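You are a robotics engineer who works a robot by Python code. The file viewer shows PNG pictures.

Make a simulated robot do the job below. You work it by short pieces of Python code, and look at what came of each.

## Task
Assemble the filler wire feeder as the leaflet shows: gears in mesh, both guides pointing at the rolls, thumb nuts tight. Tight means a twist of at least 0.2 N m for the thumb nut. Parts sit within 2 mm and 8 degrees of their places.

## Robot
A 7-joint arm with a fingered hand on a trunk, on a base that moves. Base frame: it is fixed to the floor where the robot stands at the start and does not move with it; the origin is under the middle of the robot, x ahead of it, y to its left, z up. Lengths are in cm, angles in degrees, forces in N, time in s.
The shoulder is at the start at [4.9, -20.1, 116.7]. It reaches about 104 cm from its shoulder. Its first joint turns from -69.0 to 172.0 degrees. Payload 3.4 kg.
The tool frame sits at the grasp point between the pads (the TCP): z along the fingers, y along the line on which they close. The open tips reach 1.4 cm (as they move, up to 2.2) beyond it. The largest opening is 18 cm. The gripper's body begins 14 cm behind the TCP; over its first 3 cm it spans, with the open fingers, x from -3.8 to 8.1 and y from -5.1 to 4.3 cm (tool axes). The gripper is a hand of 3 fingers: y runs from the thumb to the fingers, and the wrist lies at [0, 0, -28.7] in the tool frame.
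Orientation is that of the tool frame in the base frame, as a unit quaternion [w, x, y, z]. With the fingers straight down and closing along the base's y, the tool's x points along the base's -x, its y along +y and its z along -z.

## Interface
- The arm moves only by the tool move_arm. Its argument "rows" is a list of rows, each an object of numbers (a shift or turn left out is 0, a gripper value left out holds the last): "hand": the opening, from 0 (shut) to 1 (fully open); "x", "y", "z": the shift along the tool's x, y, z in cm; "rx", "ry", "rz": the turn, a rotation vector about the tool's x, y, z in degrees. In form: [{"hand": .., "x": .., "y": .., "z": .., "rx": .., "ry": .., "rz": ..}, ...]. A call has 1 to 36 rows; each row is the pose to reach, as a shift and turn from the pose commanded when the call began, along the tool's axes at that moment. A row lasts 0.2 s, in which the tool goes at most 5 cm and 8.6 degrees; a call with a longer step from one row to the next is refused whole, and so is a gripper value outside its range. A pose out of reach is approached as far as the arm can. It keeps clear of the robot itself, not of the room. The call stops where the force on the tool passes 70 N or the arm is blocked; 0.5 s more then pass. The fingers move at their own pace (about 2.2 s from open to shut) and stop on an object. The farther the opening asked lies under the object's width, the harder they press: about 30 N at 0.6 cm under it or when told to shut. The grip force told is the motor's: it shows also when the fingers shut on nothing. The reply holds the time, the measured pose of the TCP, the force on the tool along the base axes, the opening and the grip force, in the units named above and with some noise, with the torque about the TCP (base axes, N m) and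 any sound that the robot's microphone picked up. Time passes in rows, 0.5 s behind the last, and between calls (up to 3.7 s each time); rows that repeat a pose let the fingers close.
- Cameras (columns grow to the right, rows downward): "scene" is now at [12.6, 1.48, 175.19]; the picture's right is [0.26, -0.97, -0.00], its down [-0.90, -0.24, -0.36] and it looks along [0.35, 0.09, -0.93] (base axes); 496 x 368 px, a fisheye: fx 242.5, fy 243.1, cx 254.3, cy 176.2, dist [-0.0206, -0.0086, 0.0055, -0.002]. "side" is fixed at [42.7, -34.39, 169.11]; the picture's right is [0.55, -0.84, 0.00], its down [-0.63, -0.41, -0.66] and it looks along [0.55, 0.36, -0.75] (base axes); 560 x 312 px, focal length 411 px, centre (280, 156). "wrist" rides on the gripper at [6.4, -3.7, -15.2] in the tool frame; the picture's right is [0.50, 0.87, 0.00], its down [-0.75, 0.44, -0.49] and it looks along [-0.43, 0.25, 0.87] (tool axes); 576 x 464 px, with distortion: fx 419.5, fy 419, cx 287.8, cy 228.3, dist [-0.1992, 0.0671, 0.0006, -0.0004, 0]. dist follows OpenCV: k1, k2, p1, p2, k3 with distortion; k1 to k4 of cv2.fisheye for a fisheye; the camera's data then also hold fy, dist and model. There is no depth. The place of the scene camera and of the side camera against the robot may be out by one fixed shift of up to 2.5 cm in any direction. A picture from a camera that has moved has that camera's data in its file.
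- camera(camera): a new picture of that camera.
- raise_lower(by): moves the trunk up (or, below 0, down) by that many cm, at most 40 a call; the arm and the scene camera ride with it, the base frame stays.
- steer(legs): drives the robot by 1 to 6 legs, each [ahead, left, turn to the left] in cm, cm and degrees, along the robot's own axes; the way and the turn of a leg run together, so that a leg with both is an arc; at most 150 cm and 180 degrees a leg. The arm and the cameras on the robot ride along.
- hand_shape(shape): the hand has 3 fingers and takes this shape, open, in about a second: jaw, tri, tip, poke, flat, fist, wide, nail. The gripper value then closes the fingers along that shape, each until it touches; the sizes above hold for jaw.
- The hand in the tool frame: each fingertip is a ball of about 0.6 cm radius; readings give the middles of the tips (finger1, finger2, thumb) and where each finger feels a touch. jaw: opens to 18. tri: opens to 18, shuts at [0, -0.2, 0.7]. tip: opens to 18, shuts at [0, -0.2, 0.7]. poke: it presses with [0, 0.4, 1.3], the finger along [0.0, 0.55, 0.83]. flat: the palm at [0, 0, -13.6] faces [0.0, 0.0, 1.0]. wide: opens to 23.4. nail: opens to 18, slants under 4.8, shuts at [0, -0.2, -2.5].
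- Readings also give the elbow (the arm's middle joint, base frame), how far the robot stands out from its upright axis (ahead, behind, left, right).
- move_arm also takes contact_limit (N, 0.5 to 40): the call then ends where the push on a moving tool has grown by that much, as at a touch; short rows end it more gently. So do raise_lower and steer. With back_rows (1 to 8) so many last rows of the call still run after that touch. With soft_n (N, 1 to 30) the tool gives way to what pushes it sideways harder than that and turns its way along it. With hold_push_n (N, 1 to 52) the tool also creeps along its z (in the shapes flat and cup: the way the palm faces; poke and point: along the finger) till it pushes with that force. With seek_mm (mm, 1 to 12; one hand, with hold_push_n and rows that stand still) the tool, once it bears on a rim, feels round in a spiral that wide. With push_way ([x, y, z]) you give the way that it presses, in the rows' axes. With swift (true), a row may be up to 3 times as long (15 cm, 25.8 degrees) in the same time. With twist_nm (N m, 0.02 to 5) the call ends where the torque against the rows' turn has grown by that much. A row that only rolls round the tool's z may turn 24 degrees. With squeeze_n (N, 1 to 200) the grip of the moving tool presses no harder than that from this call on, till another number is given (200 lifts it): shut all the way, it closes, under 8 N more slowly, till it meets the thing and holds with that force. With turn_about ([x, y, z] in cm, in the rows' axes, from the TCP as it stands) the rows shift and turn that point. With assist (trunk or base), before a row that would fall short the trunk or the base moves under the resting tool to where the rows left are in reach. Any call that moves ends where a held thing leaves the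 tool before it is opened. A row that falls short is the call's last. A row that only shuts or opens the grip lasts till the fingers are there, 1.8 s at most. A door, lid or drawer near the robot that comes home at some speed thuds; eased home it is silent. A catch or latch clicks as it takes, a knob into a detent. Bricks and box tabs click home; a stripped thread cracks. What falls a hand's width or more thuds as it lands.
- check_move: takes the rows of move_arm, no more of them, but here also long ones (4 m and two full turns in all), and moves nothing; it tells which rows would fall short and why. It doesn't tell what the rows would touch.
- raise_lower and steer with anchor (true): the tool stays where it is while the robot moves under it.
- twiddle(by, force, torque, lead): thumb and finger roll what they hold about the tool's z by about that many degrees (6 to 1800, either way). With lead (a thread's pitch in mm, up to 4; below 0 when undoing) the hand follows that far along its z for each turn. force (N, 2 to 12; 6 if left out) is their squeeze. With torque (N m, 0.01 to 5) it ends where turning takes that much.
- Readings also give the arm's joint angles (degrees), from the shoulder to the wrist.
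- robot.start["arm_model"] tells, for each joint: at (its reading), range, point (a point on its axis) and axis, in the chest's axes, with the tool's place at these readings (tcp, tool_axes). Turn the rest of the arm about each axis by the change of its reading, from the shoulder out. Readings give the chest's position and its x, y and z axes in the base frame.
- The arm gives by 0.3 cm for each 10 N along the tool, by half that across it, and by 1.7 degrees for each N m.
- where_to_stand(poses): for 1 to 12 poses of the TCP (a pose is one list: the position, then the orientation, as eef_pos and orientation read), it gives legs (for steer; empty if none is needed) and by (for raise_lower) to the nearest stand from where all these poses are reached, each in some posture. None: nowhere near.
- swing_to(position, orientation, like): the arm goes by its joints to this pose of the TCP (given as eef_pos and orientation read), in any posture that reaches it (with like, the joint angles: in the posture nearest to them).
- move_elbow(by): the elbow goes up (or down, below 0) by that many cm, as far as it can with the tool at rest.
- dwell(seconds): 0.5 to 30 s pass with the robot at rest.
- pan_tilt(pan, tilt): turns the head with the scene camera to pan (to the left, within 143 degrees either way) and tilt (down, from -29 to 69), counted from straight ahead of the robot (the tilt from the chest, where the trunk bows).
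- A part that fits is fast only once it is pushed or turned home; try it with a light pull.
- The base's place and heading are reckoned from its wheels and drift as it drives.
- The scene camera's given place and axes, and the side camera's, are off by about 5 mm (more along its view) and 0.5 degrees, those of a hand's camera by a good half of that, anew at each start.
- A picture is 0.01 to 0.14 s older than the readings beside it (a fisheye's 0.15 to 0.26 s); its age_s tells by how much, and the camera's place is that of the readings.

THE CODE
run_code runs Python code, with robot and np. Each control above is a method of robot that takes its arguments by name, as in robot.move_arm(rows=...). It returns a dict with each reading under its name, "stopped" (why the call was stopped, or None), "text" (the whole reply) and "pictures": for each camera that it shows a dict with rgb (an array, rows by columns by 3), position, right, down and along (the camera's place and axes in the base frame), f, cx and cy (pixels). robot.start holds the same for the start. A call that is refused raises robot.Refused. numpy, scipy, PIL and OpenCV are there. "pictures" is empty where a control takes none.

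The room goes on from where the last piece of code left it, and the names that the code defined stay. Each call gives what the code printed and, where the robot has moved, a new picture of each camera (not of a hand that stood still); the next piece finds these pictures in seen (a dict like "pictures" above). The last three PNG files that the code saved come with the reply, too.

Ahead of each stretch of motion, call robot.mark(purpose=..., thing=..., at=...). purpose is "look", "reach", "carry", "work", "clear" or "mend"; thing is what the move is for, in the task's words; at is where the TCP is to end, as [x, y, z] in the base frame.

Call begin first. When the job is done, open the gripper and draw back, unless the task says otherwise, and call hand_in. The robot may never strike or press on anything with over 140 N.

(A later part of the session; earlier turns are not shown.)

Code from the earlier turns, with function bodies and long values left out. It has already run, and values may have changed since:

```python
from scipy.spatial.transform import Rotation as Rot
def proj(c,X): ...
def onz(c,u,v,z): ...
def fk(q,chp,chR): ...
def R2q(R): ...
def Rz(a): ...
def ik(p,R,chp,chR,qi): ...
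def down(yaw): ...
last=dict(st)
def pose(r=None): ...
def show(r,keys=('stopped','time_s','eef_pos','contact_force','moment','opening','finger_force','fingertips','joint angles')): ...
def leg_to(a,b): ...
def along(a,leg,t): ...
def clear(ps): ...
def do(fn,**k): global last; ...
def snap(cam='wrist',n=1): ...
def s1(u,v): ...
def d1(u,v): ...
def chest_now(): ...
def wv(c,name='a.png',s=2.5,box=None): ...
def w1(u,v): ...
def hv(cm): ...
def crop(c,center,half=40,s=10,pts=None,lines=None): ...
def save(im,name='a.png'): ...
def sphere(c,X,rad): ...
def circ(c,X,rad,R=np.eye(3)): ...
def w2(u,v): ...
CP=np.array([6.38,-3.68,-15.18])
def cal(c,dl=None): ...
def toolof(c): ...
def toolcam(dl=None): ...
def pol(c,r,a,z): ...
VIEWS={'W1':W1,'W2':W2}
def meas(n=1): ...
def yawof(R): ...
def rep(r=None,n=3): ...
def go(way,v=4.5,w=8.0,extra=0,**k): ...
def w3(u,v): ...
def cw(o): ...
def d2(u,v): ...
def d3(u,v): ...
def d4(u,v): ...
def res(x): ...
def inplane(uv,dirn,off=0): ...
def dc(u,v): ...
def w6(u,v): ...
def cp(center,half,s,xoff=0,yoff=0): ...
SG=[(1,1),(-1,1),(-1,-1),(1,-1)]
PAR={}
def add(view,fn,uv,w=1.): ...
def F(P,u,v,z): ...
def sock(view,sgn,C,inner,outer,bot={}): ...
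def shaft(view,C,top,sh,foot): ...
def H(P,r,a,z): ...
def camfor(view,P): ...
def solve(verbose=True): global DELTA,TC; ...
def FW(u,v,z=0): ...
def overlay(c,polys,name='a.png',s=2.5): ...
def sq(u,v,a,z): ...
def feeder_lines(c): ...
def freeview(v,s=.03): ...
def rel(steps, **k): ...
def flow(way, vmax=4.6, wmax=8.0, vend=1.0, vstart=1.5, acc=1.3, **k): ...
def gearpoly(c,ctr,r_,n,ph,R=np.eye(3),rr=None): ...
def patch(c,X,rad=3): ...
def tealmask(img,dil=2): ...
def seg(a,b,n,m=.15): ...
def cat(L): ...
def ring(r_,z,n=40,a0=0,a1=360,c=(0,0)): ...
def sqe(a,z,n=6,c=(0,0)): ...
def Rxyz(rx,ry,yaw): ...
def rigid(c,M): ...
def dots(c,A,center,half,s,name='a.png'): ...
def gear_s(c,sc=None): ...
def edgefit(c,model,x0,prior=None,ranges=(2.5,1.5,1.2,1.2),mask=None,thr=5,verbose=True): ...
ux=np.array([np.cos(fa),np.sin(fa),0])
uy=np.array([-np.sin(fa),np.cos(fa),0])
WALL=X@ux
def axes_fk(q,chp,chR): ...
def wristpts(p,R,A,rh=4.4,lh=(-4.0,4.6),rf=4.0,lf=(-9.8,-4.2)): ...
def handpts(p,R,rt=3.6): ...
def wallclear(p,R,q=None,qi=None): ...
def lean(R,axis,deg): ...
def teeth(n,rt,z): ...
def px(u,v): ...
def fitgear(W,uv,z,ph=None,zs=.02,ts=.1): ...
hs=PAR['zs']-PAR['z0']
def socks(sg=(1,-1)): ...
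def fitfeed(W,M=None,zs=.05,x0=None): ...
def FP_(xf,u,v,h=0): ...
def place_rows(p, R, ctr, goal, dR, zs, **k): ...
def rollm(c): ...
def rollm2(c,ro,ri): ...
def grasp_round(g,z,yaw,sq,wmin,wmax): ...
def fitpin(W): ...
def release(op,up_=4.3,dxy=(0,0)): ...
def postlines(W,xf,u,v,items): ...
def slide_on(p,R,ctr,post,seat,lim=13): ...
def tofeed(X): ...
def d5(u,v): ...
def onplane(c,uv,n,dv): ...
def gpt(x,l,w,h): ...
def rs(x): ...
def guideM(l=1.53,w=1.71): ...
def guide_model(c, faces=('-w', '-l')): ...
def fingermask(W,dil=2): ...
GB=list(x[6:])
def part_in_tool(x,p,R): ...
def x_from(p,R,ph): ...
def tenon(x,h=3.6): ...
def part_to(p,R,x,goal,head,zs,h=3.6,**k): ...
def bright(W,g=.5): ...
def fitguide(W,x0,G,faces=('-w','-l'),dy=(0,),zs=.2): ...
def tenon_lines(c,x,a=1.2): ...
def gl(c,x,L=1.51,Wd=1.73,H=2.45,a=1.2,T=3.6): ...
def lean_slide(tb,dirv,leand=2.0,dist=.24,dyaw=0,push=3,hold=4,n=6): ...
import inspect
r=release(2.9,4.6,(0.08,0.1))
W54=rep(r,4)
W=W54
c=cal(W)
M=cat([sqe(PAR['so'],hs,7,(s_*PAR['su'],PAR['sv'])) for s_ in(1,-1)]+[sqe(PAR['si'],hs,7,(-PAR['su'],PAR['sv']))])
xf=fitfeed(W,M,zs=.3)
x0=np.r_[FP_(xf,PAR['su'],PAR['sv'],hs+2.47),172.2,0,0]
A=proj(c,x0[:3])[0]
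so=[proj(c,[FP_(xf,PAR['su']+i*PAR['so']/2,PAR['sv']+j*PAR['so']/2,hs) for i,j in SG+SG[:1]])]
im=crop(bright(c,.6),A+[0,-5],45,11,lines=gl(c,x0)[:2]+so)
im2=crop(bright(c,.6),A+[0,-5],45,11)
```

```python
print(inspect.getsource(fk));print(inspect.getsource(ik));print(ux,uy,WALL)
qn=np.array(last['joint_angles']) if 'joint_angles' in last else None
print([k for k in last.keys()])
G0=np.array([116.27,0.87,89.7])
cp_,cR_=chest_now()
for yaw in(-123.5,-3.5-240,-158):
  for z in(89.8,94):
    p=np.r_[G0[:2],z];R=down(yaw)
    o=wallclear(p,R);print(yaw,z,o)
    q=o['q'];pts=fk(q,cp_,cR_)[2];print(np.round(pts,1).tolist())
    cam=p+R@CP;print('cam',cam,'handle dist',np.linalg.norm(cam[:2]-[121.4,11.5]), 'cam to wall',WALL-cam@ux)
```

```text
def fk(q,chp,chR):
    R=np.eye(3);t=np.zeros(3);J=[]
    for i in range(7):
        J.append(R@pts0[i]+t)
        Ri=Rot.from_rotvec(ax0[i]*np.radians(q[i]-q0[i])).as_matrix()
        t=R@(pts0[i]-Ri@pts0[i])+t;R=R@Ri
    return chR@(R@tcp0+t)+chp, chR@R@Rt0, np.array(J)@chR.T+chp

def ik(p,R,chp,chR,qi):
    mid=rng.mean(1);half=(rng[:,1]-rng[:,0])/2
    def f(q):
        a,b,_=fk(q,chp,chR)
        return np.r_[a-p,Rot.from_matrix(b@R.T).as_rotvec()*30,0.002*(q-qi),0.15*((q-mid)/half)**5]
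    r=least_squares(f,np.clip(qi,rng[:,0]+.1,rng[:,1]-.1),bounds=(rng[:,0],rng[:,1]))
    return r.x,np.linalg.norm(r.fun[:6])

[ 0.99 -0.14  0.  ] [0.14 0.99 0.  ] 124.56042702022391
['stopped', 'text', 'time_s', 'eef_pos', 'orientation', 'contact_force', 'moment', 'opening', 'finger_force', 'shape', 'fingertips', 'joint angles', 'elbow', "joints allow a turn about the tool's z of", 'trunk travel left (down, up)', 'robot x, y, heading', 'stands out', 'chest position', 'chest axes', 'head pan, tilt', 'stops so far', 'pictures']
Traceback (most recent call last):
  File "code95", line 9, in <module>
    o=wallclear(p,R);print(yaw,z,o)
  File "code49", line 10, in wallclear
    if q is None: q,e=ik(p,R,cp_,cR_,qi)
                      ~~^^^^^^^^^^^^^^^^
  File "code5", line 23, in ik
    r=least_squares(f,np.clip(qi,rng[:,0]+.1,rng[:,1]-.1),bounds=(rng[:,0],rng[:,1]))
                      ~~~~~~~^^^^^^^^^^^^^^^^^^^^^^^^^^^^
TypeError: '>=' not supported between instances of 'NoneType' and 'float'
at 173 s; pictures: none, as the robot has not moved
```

```python
def track(rows,q=None):
    c,(p0,R0)=meas(1);q=np.array(last['joint angles'],float) if q is None else q
    cp_,cR_=chest_now();out=[]
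    for r_ in rows:
        p=p0+R0@np.array([r_.get(k,0) for k in 'xyz']);R=R0@Rot.from_rotvec(np.radians([r_.get(k,0) for k in('rx','ry','rz')])).as_matrix()
        q,e=ik(p,R,cp_,cR_,q);out.append((p,R,q.copy(),e))
    return out
way=[((72,-4,99.5),-172,hv(3.3)),((108,0,98),-130,hv(3.3)),((116.4,.95,94),-123.5,hv(3.3))]
rows=flow(way,dry=True);print(len(rows))
T=track(rows)
cp_,cR_=chest_now()
for p,R,q,e in T[-6:]:
    o=wallclear(p,R,q);J=fk(q,cp_,cR_)[2];cam=p+R@CP
    # forearm distance to the door handle
    L=[J[3]+(J[5]-J[3])*t for t in np.linspace(0,1,30)]
    print(p.round(1),o,'cam-handle %.1f'%np.linalg.norm(cam[:2]-[121.4,11.5]),'forearm-handle %.1f'%min(np.linalg.norm(np.r_[l[:2]-[121.4,11.5],max(0,l[2]-119)]) for l in L))
print(robot.check_move(rows=rows)['text'])
wv(VIEWS['W48'] if 'W48' in VIEWS else VIEWS['W47'])
```

```text
16
[106.3  -0.2  98.2] {'q': array([115.,   9., -97., 112., 108., -80.,  48.]), 'psi': 6.3, 'wrist': 14.66, 'palm': 15.02, 'fing': 12.38, 'elbow': array([ 70.34,   5.62, 132.27])} cam-handle 14.3 forearm-handle 20.6
[109.5   0.2  97.7] {'q': array([114.,   4., -96., 109., 107., -80.,  46.]), 'psi': 7.6, 'wrist': 11.52, 'palm': 11.93, 'fing': 9.46, 'elbow': array([ 73.4 ,   5.15, 131.86])} cam-handle 11.5 forearm-handle 18.0
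[112.    0.4  96.6] {'q': array([113.,   1., -97., 106., 106., -79.,  46.]), 'psi': 8.6, 'wrist': 9.05, 'palm': 9.5, 'fing': 7.14, 'elbow': array([ 75.83,   4.79, 130.99])} cam-handle 9.3 forearm-handle 15.9
[113.9   0.7  95.5] {'q': array([111.,  -2., -97., 104., 105., -79.,  45.]), 'psi': 9.4, 'wrist': 7.15, 'palm': 7.64, 'fing': 5.37, 'elbow': array([ 77.7 ,   4.53, 129.95])} cam-handle 7.6 forearm-handle 14.2
[115.4   0.8  94.6] {'q': array([110.,  -4., -97., 102., 104., -80.,  44.]), 'psi': 10.0, 'wrist': 5.71, 'palm': 6.21, 'fing': 4.02, 'elbow': array([ 79.1 ,   4.35, 128.94])} cam-handle 6.4 forearm-handle 13.0
[116.4   1.   94. ] {'q': array([108.,  -6., -96., 100., 103., -80.,  44.]), 'psi': 10.4, 'wrist': 4.68, 'palm': 5.2, 'fing': 3.05, 'elbow': array([ 80.09,   4.24, 128.1 ])} cam-handle 5.6 forearm-handle 12.3
every row is in reach
fingertips at the last pose, as now bent (base frame): [[118.2, 1.8, 93.2], [116.3, -1.2, 93.2], [114.6, 2.1, 93.2]]
at 173 s; pictures: scene, wrist, side, a.png
```

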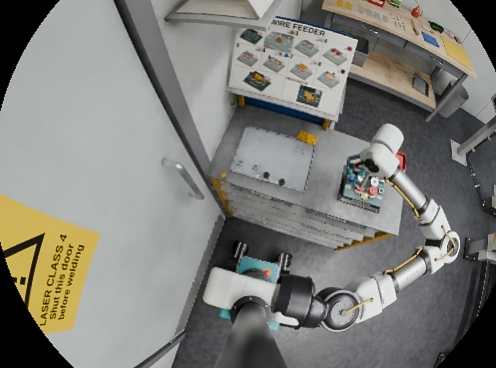

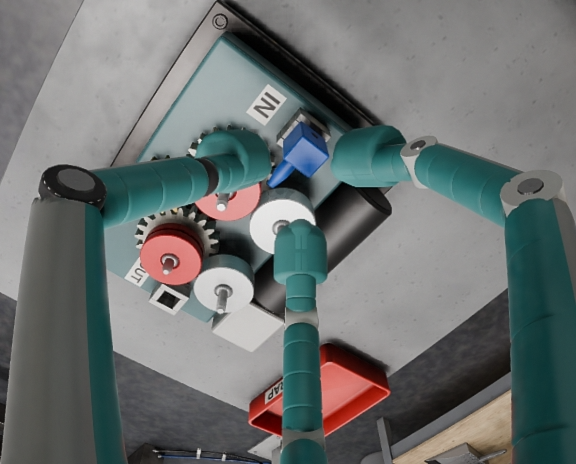

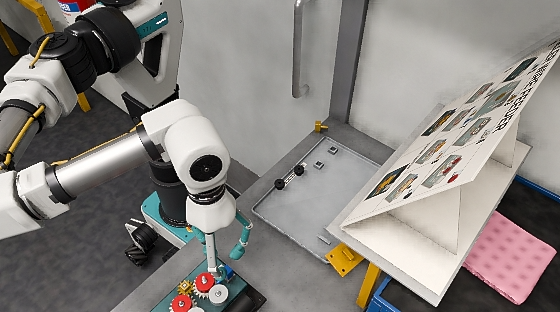

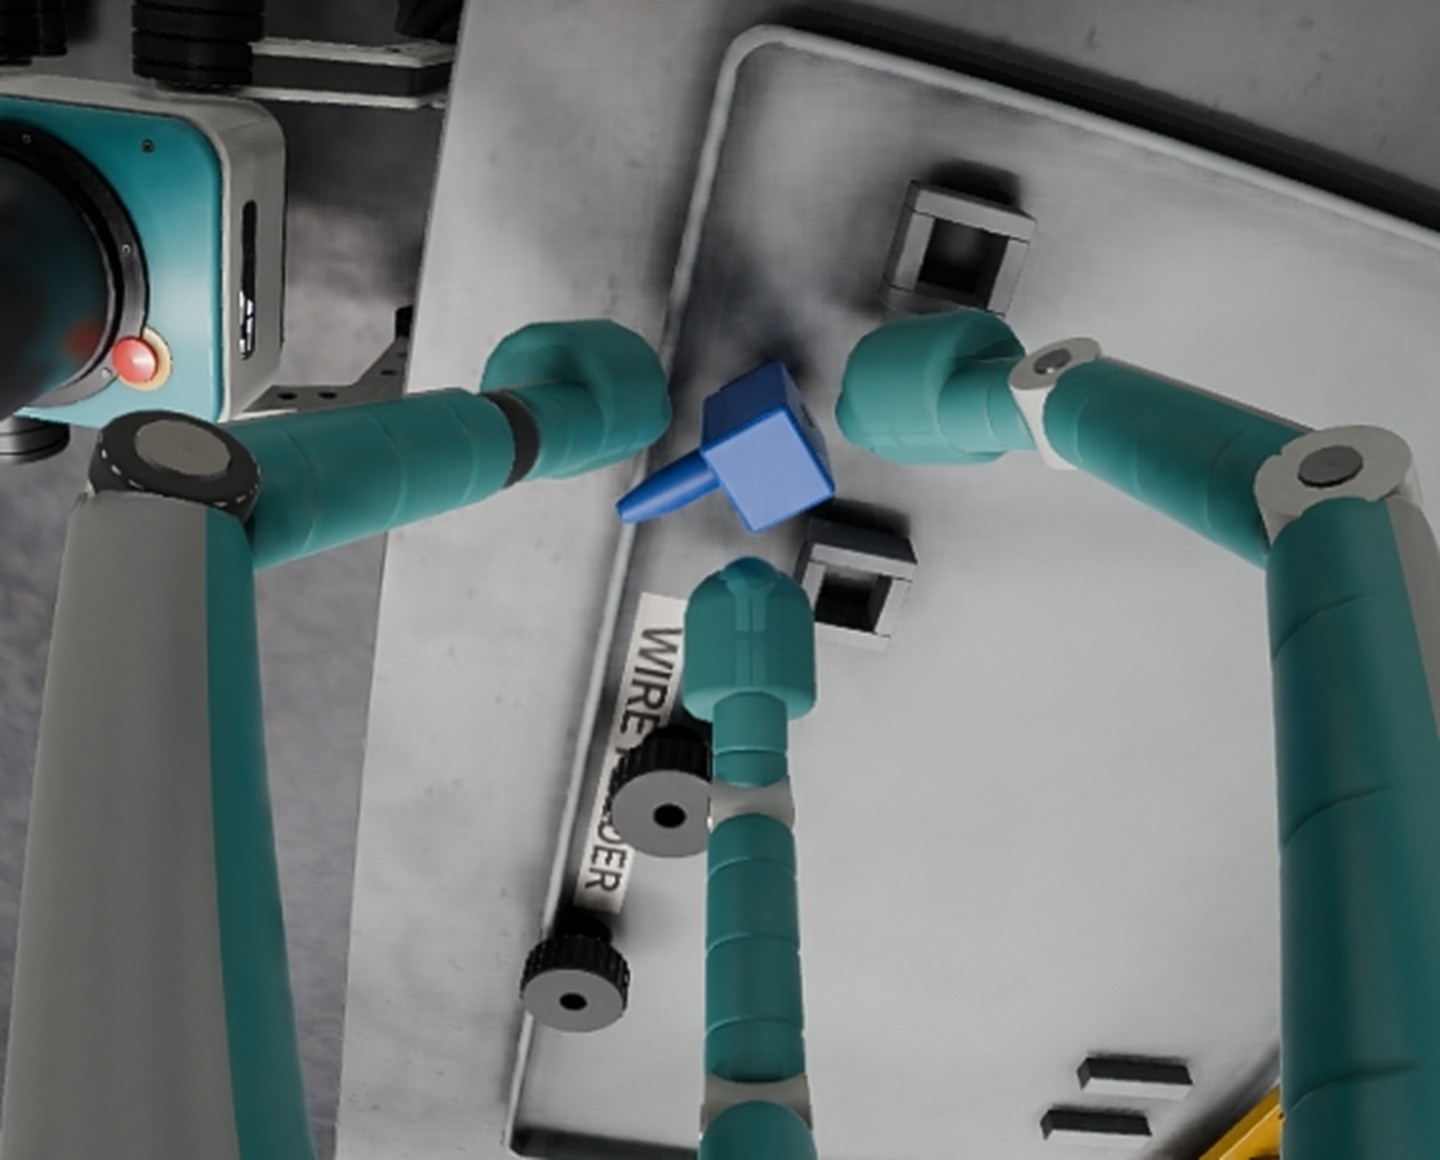

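```python
robot.mark(purpose='reach',thing='brass guide',at=[116.35,0.95,89.8])
way=[((72,-4,99.5),-172,hv(3.3)),((107,0,97.5),-130,hv(3.3)),((116.3,.95,93.2),-123.5,hv(3.3))]
r=flow(way,vend=.7)
W55=rep(r,4);VIEWS['W55']=W55
wv(W55)
```

```text
stop None | t 177.4 | tcp [116.48   0.85  93.  ] yaw -123.57 tilt [ 0.04 -0.07] | F [-1.3, 0.0, -0.9] M [0.01, -0.02, -0.01] | open 3.33 grip 0.0 [[1.94, 1.13, 0.74], [-1.9, 1.18, 0.71], [-0.04, -2.27, 0.69]]
    ["joints allow a turn about the tool's z of: [130.0, -210.0]"]
at 177 s; pictures: scene, wrist, side, a.png
```

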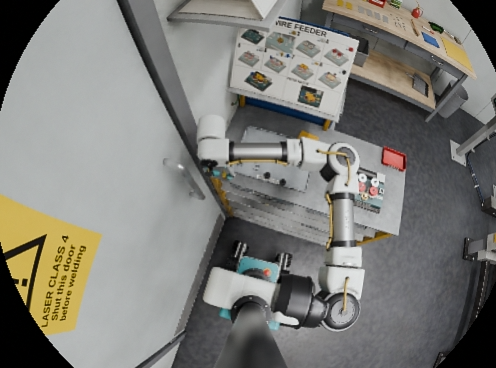

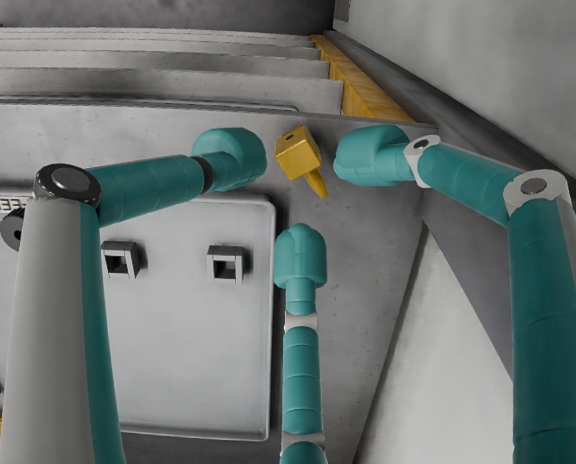

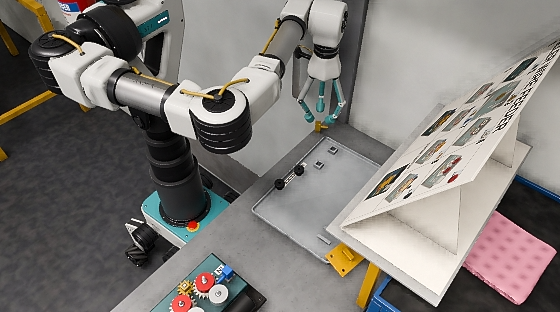

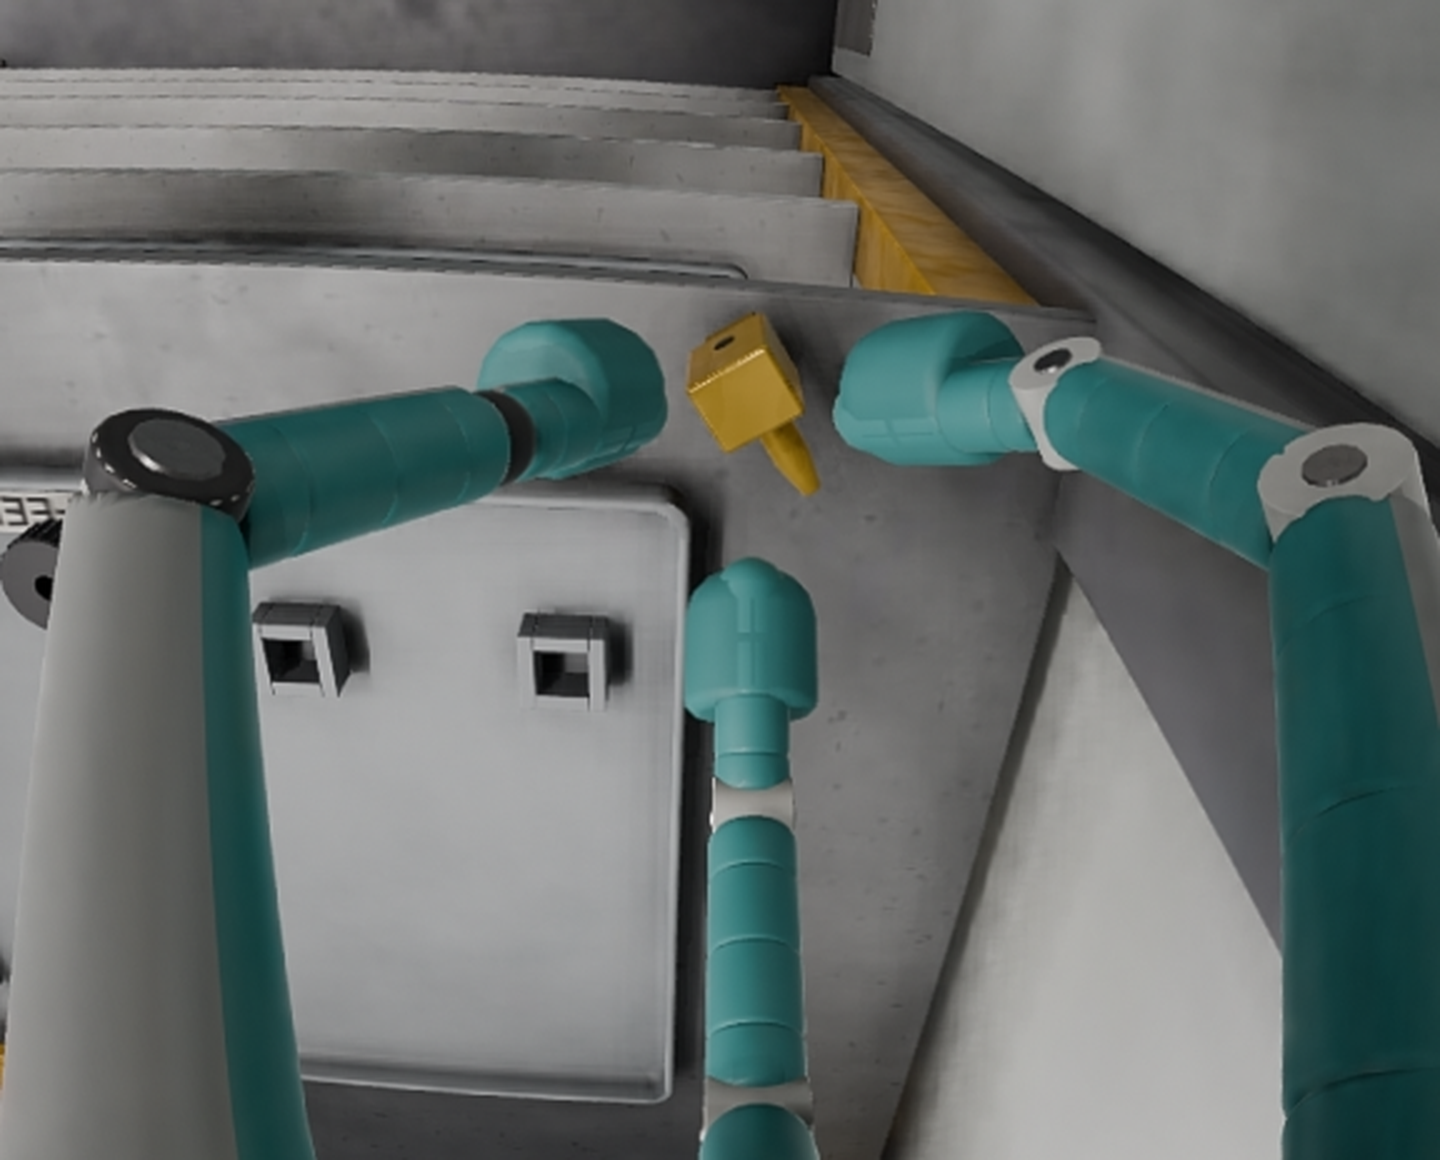

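```python
W=W55;c=cal(W)
x0=np.r_[116.27,0.87,89.7,-63.5,0,0]
print(proj(c,x0[:3]))
t0=onz(c,*px(748,397),89.7);print(t0);x0[:3]=t0
xi=np.array(list(x0)+list(GB))
x=edgefit(bright(W,.7),guide_model(c,('+w','-l')),xi,prior=[1,1,.1,10,.3,.3]+[.05,.05,.1,.1,.05,.05,.3,.3],ranges=(3,2,1.5,1.2),mask=fingermask(W),thr=3)
A=proj(c,x[:3])[0]
im=crop(bright(c,.7),A+[2,3],45,11,lines=gl(c,x,x[6],x[7],x[8])[:2],pts=guide_model(c,('+w','-l'))(x)[0])
im2=crop(bright(c,.7),A+[2,3],45,11)
save(np.hstack([im,im2]),'a.png')
```

```text
[[295.05 164.65]]
[116.46   1.16  89.7 ]
fit [116.381, 1.086, 89.736, -63.009, -0.018, 0.053, 1.587, 1.776, 2.514, 1.481, 0.367, 0.193, 2.07, 2.938] n 94 / 96 med 0.07
at 177 s; pictures: a.png
```

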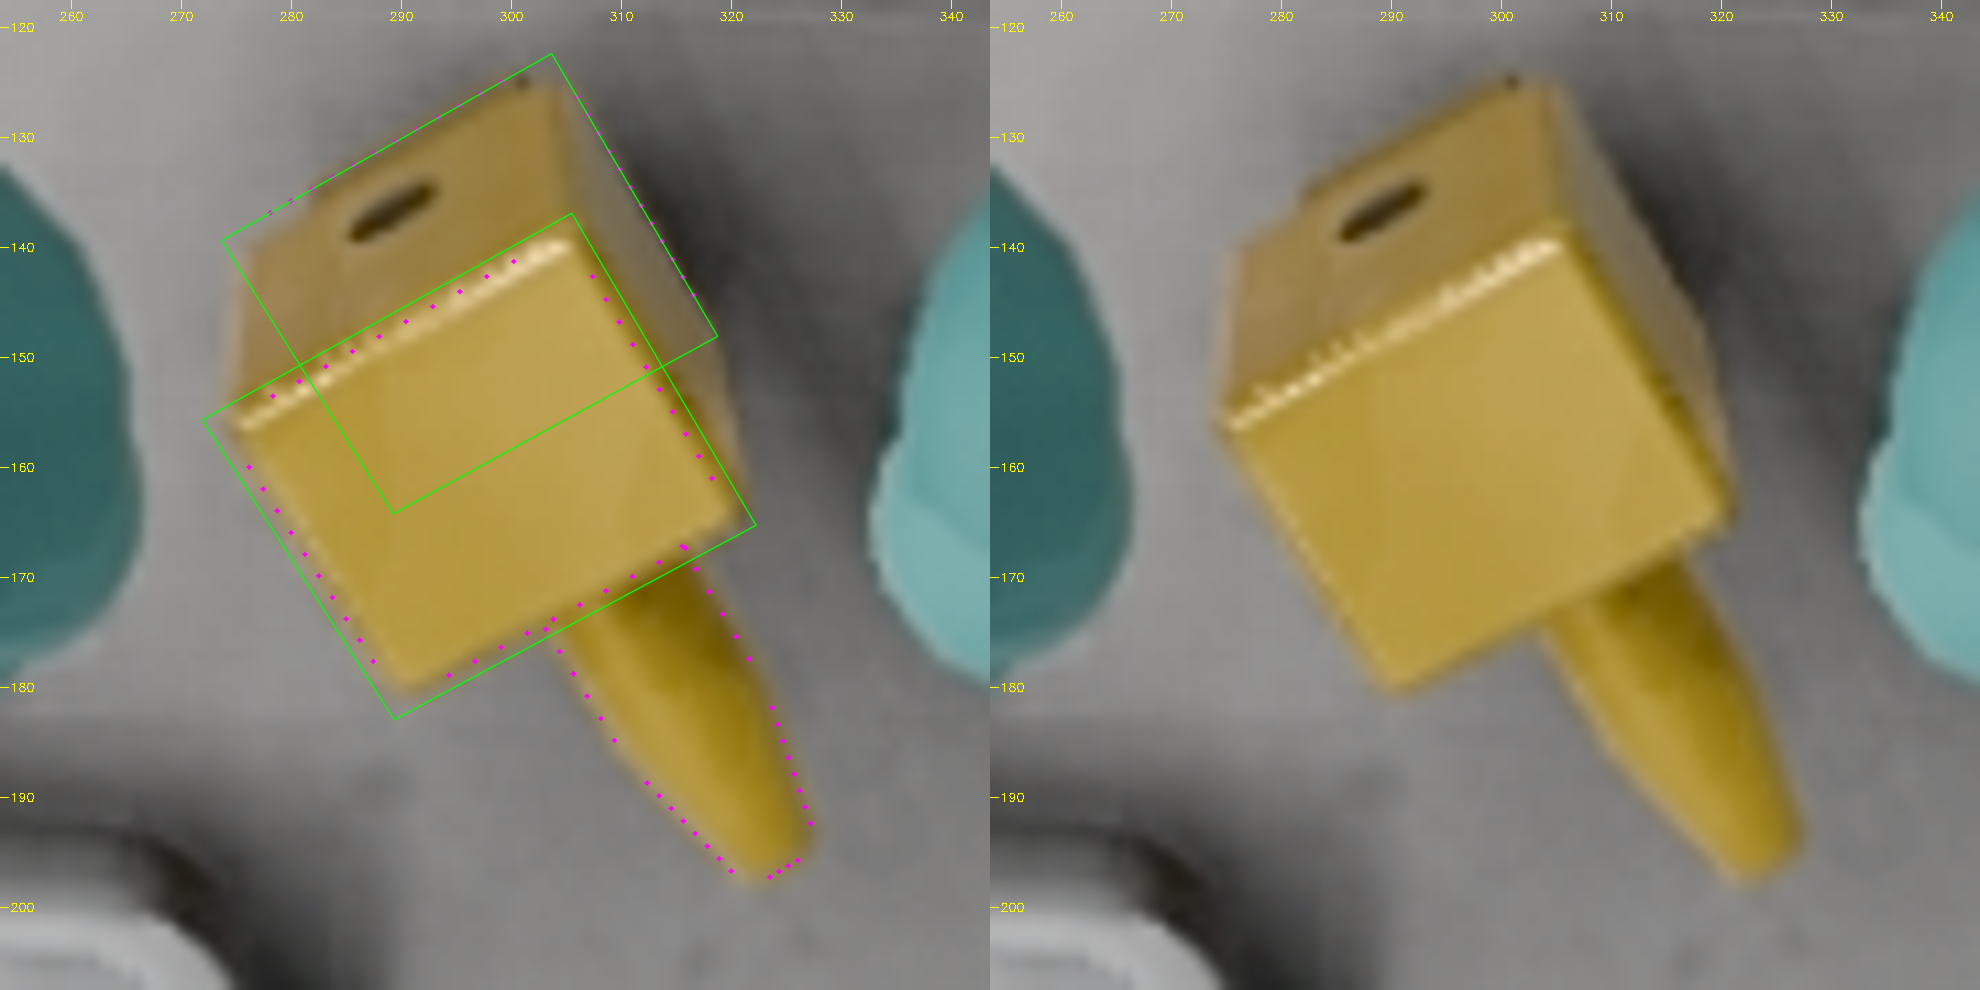

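```python
xb=x.copy();GBR=list(x[6:])
d=np.array([np.cos(np.radians(27)),np.sin(np.radians(27)),0])
g=xb[:3]+.2*d
r=go([((g[0],g[1],91.2),down(-123),None,.9),((g[0],g[1],89.85),down(-123),None,.45)],contact_limit=4)
W=rep(r,3);c=cal(W);p,R=toolof(W)
x=edgefit(bright(W,.7),guide_model(c,('+w','-l')),xb,prior=[1,1,.1,10,.3,.3]+[.01]*8,ranges=(5,3,2,1.5,1.2),mask=fingermask(W),thr=3)
print('guide rel TCP (l,w,z):',(Rz(-x[3])@(p-x[:3])).round(2))
A=proj(c,x[:3])[0]
save(crop(bright(c,.7),A+[2,3],70,8,lines=gl(c,x,x[6],x[7],x[8])[:2]),'a.png')
```

```text
stop None | t 179.5 | tcp [116.36   1.26  89.9 ] yaw -123.16 tilt [ 0.15 -0.03] | F [0.0, 0.1, 0.4] M [-0.03, -0.03, -0.03] | open 3.33 grip 0.0 [[1.94, 1.13, 0.74], [-1.9, 1.18, 0.71], [-0.04, -2.27, 0.69]]
    ["joints allow a turn about the tool's z of: [130.0, -210.0]"]
fit [116.294, 1.092, 89.798, -62.26, 0.073, 0.171, 1.591, 1.776, 2.514, 1.482, 0.363, 0.19, 2.069, 2.94] n 91 / 96 med 0.18
guide rel TCP (l,w,z): [-0.11  0.14  0.11]
at 179 s; pictures: scene, wrist, side, a.png
```

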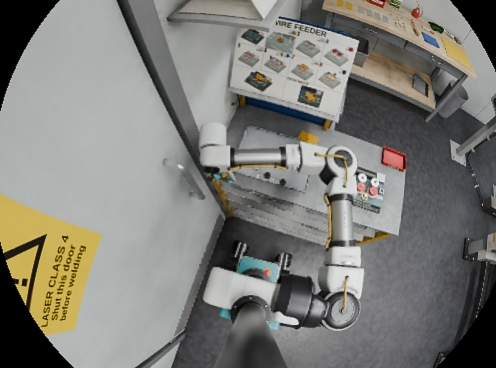

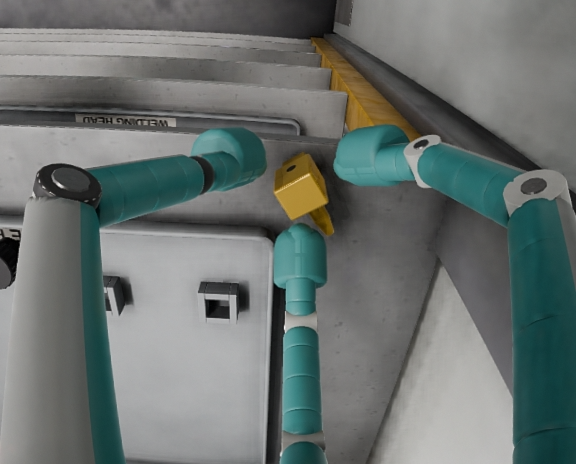

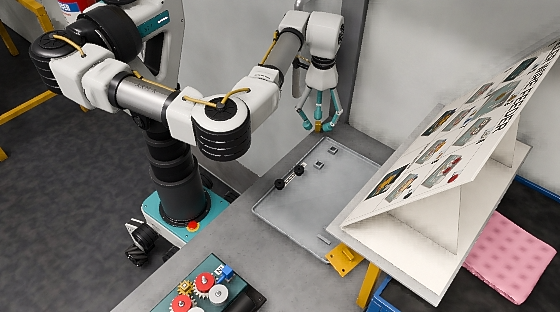

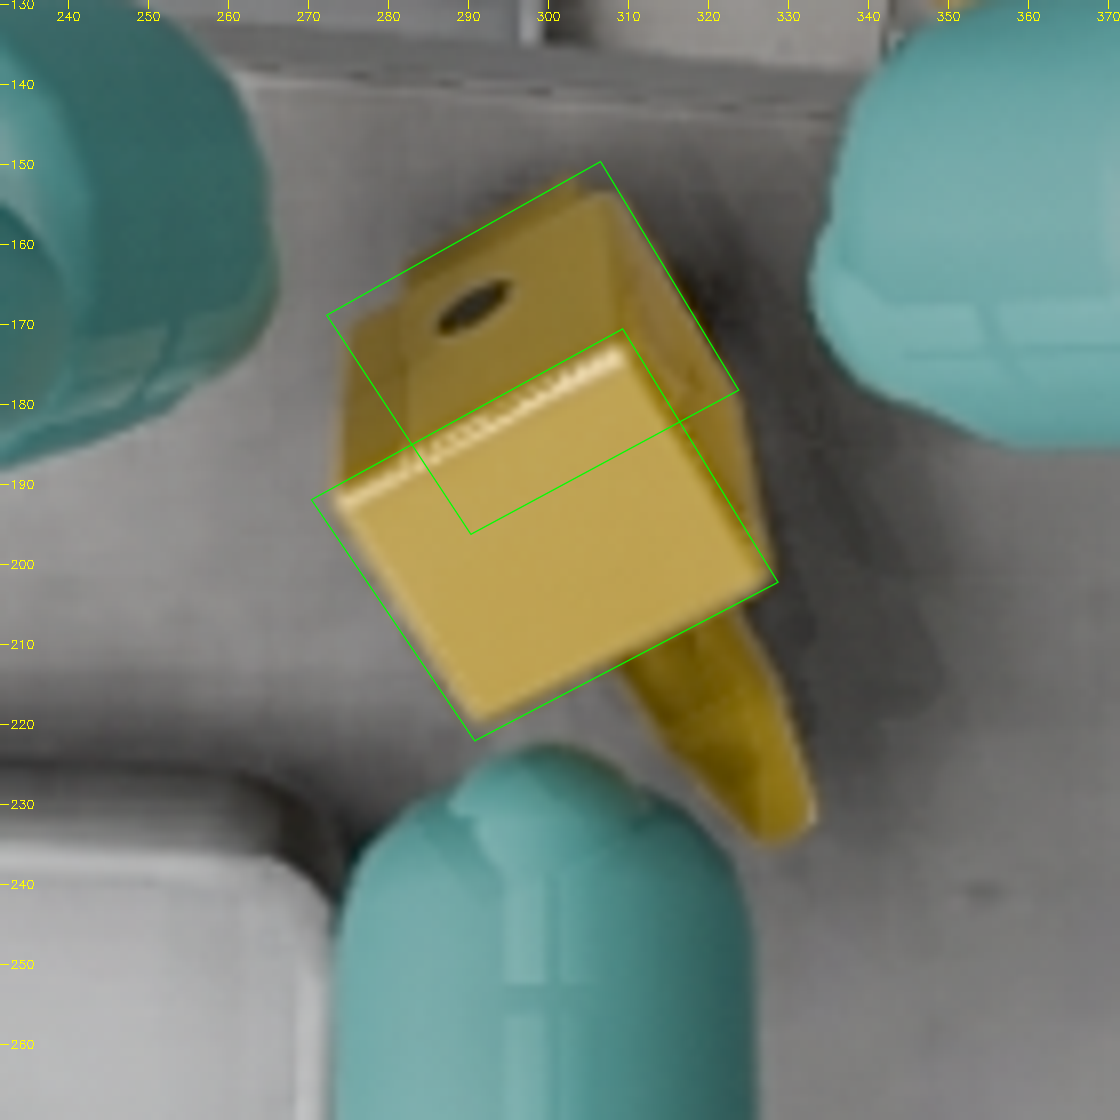

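```python
r=do('move_arm',rows=[dict(hand=0.0),dict(hand=0.0)],squeeze_n=10)
W=rep(r,3);c=cal(W);p,R=toolof(W);VIEWS['W56']=W
x=fitguide(W,x[:6],GB,faces=('+w',),dy=(-8,0,8),zs=.1)
print('TCP rel guide (l,w,z):',(Rz(-x[3])@(p-x[:3])).round(2))
A=proj(c,x[:3])[0]
save(np.hstack([crop(bright(c,.7),A+[2,3],55,9,lines=gl(c,x)[:2]),crop(bright(c,.7),A+[2,3],55,9)]),'a.png')
```

```text
stop None | t 181.1 | tcp [116.36   1.24  89.89] yaw -123.16 tilt [ 0.15 -0.05] | F [1.0, -0.1, 0.1] M [0.0, 0.01, 0.0] | open 1.51 grip 6.8 [[0.9, 0.55, 0.59], [-1.26, 0.95, 0.7], [0.04, -1.12, 0.69]]
    ['mean force: [0.07, 0.19, 0.02]', 'touch: [[0.56, 0.4, 0.63], [-1.09, 0.66, 0.66], [-0.28, -0.71, 0.69]]', "joints allow a turn about the tool's z of: [130.0, -210.0]"]
guide 26 [116.2, 0.99, 89.9, -64.13, -2.87, -6.02]
TCP rel guide (l,w,z): [-0.16  0.26 -0.02]
at 181 s; pictures: scene, wrist, side, a.png
```

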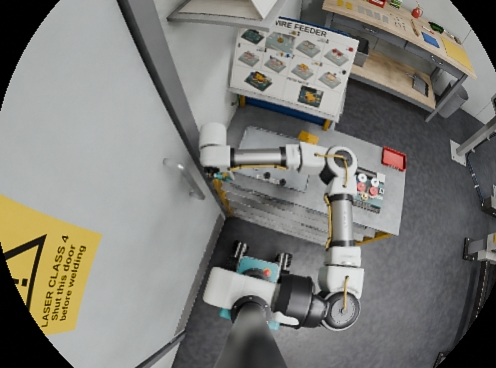

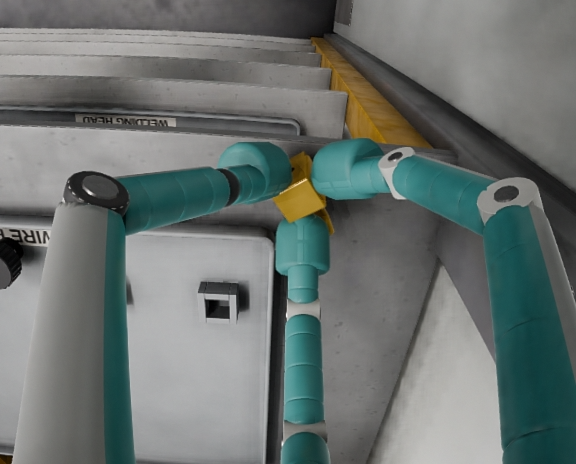

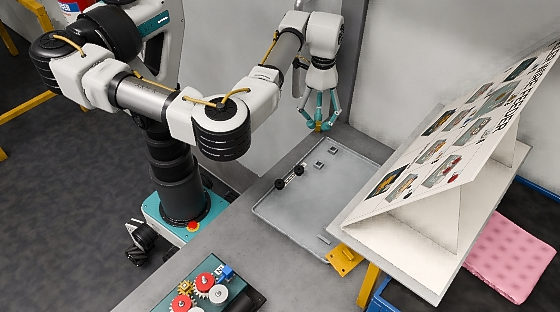

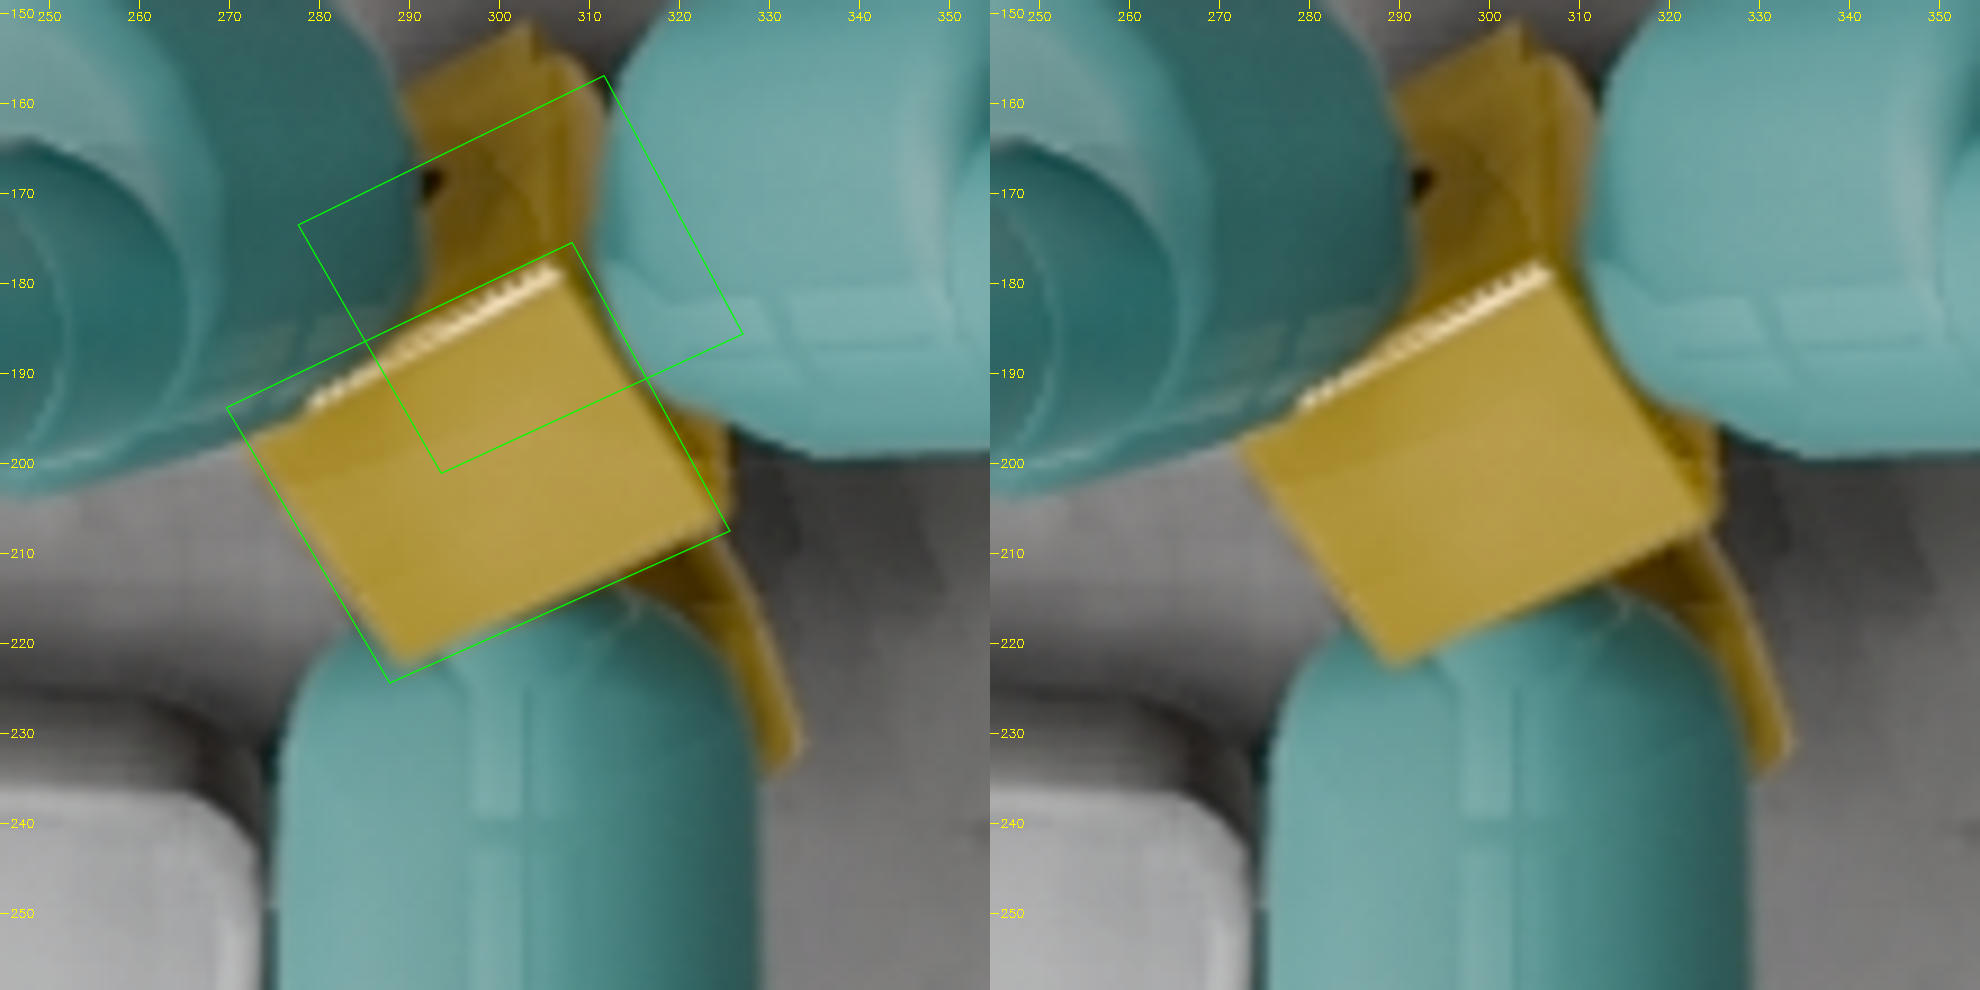

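```python
robot.mark(purpose='carry',thing='brass guide',at=[51.1,-3.9,93.7])
way=[((116.0,1.2,93.0),-123,None),((108,0.8,98),-118,None),((75,-2,101),-85,None),((56,-3.5,100.3),-69,None),((51.0,-3.75,98.3),-67.5,None),((51.0,-3.7,96.0),-67.5,None)]
rows=flow(way,dry=True,vstart=1.0,vend=.7);print(len(rows),robot.check_move(rows=rows)['text'])
r=flow(way,vstart=1.0,vend=.7)
W57=rep(r,4);VIEWS['W57']=W57
wv(W57)
```

```text
22 every row is in reach
fingertips at the last pose, as now bent (base frame): [[51.3, -2.9, 95.6], [52.4, -4.8, 95.5], [50.0, -4.4, 95.5]]
stop None | t 186.1 | tcp [51.02 -3.98 96.18] yaw -67.36 tilt [-0.11  0.09] | F [0.9, 1.2, -0.5] M [0.02, -0.02, -0.01] | open 1.37 grip 10.1 [[0.8, 0.64, 0.52], [-1.43, 0.81, 0.79], [0.04, -1.12, 0.69]]
    ['touch: [[0.46, 0.39, 0.7], [-1.18, 0.58, 0.73], [-0.17, -0.7, 0.73]]', "joints allow a turn about the tool's z of: [250.0, -90.0]"]
at 186 s; pictures: scene, wrist, side, a.png
```

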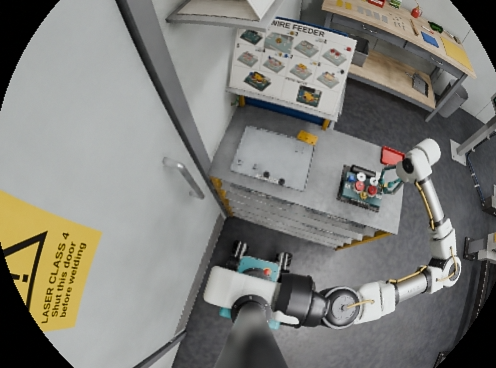

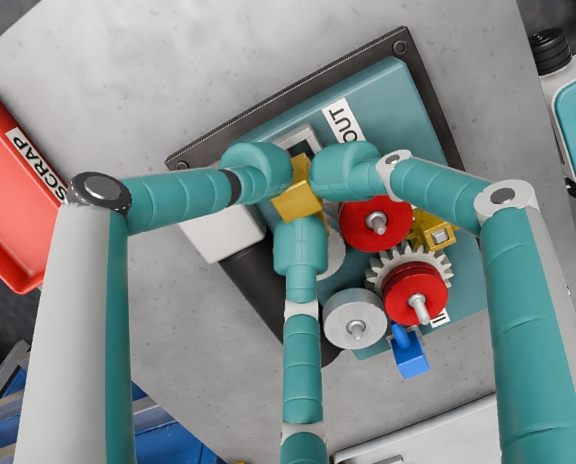

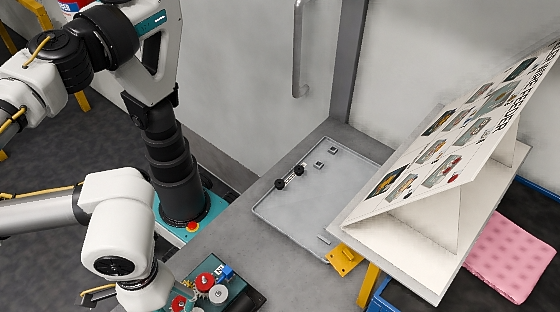

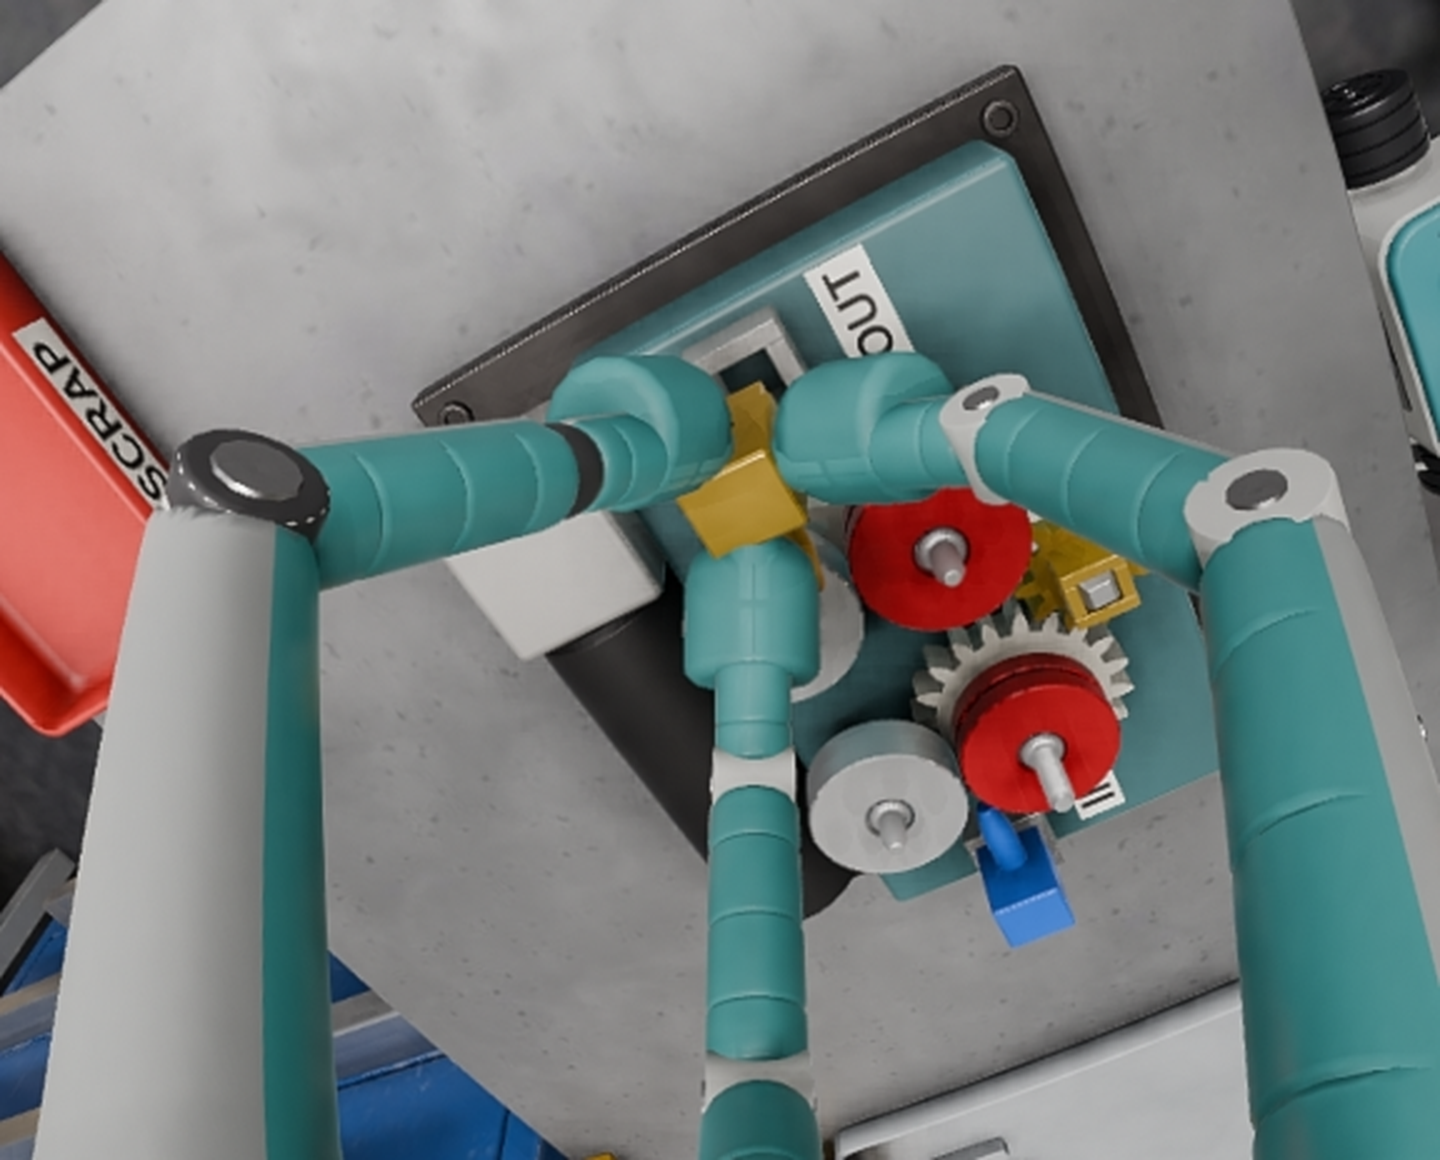

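```python
W=W57;c=cal(W);p,R=toolof(W)
save(np.hstack([crop(bright(c,.7),(300,150),32,16),crop(bright(c,.7),(300,208),32,16)]),'a.png')
```

```text
at 186 s; pictures: none, as the robot has not moved
```

View a.png

```text
The path a.png is not an absolute path, it should start with `/`. Maybe you meant /a.png?
```

```python
save(np.hstack([crop(bright(c,.7),(300,150),32,15),crop(bright(c,.7),(300,208),32,15)]),'b.png')
```

```text
at 186 s; pictures: b.png
```

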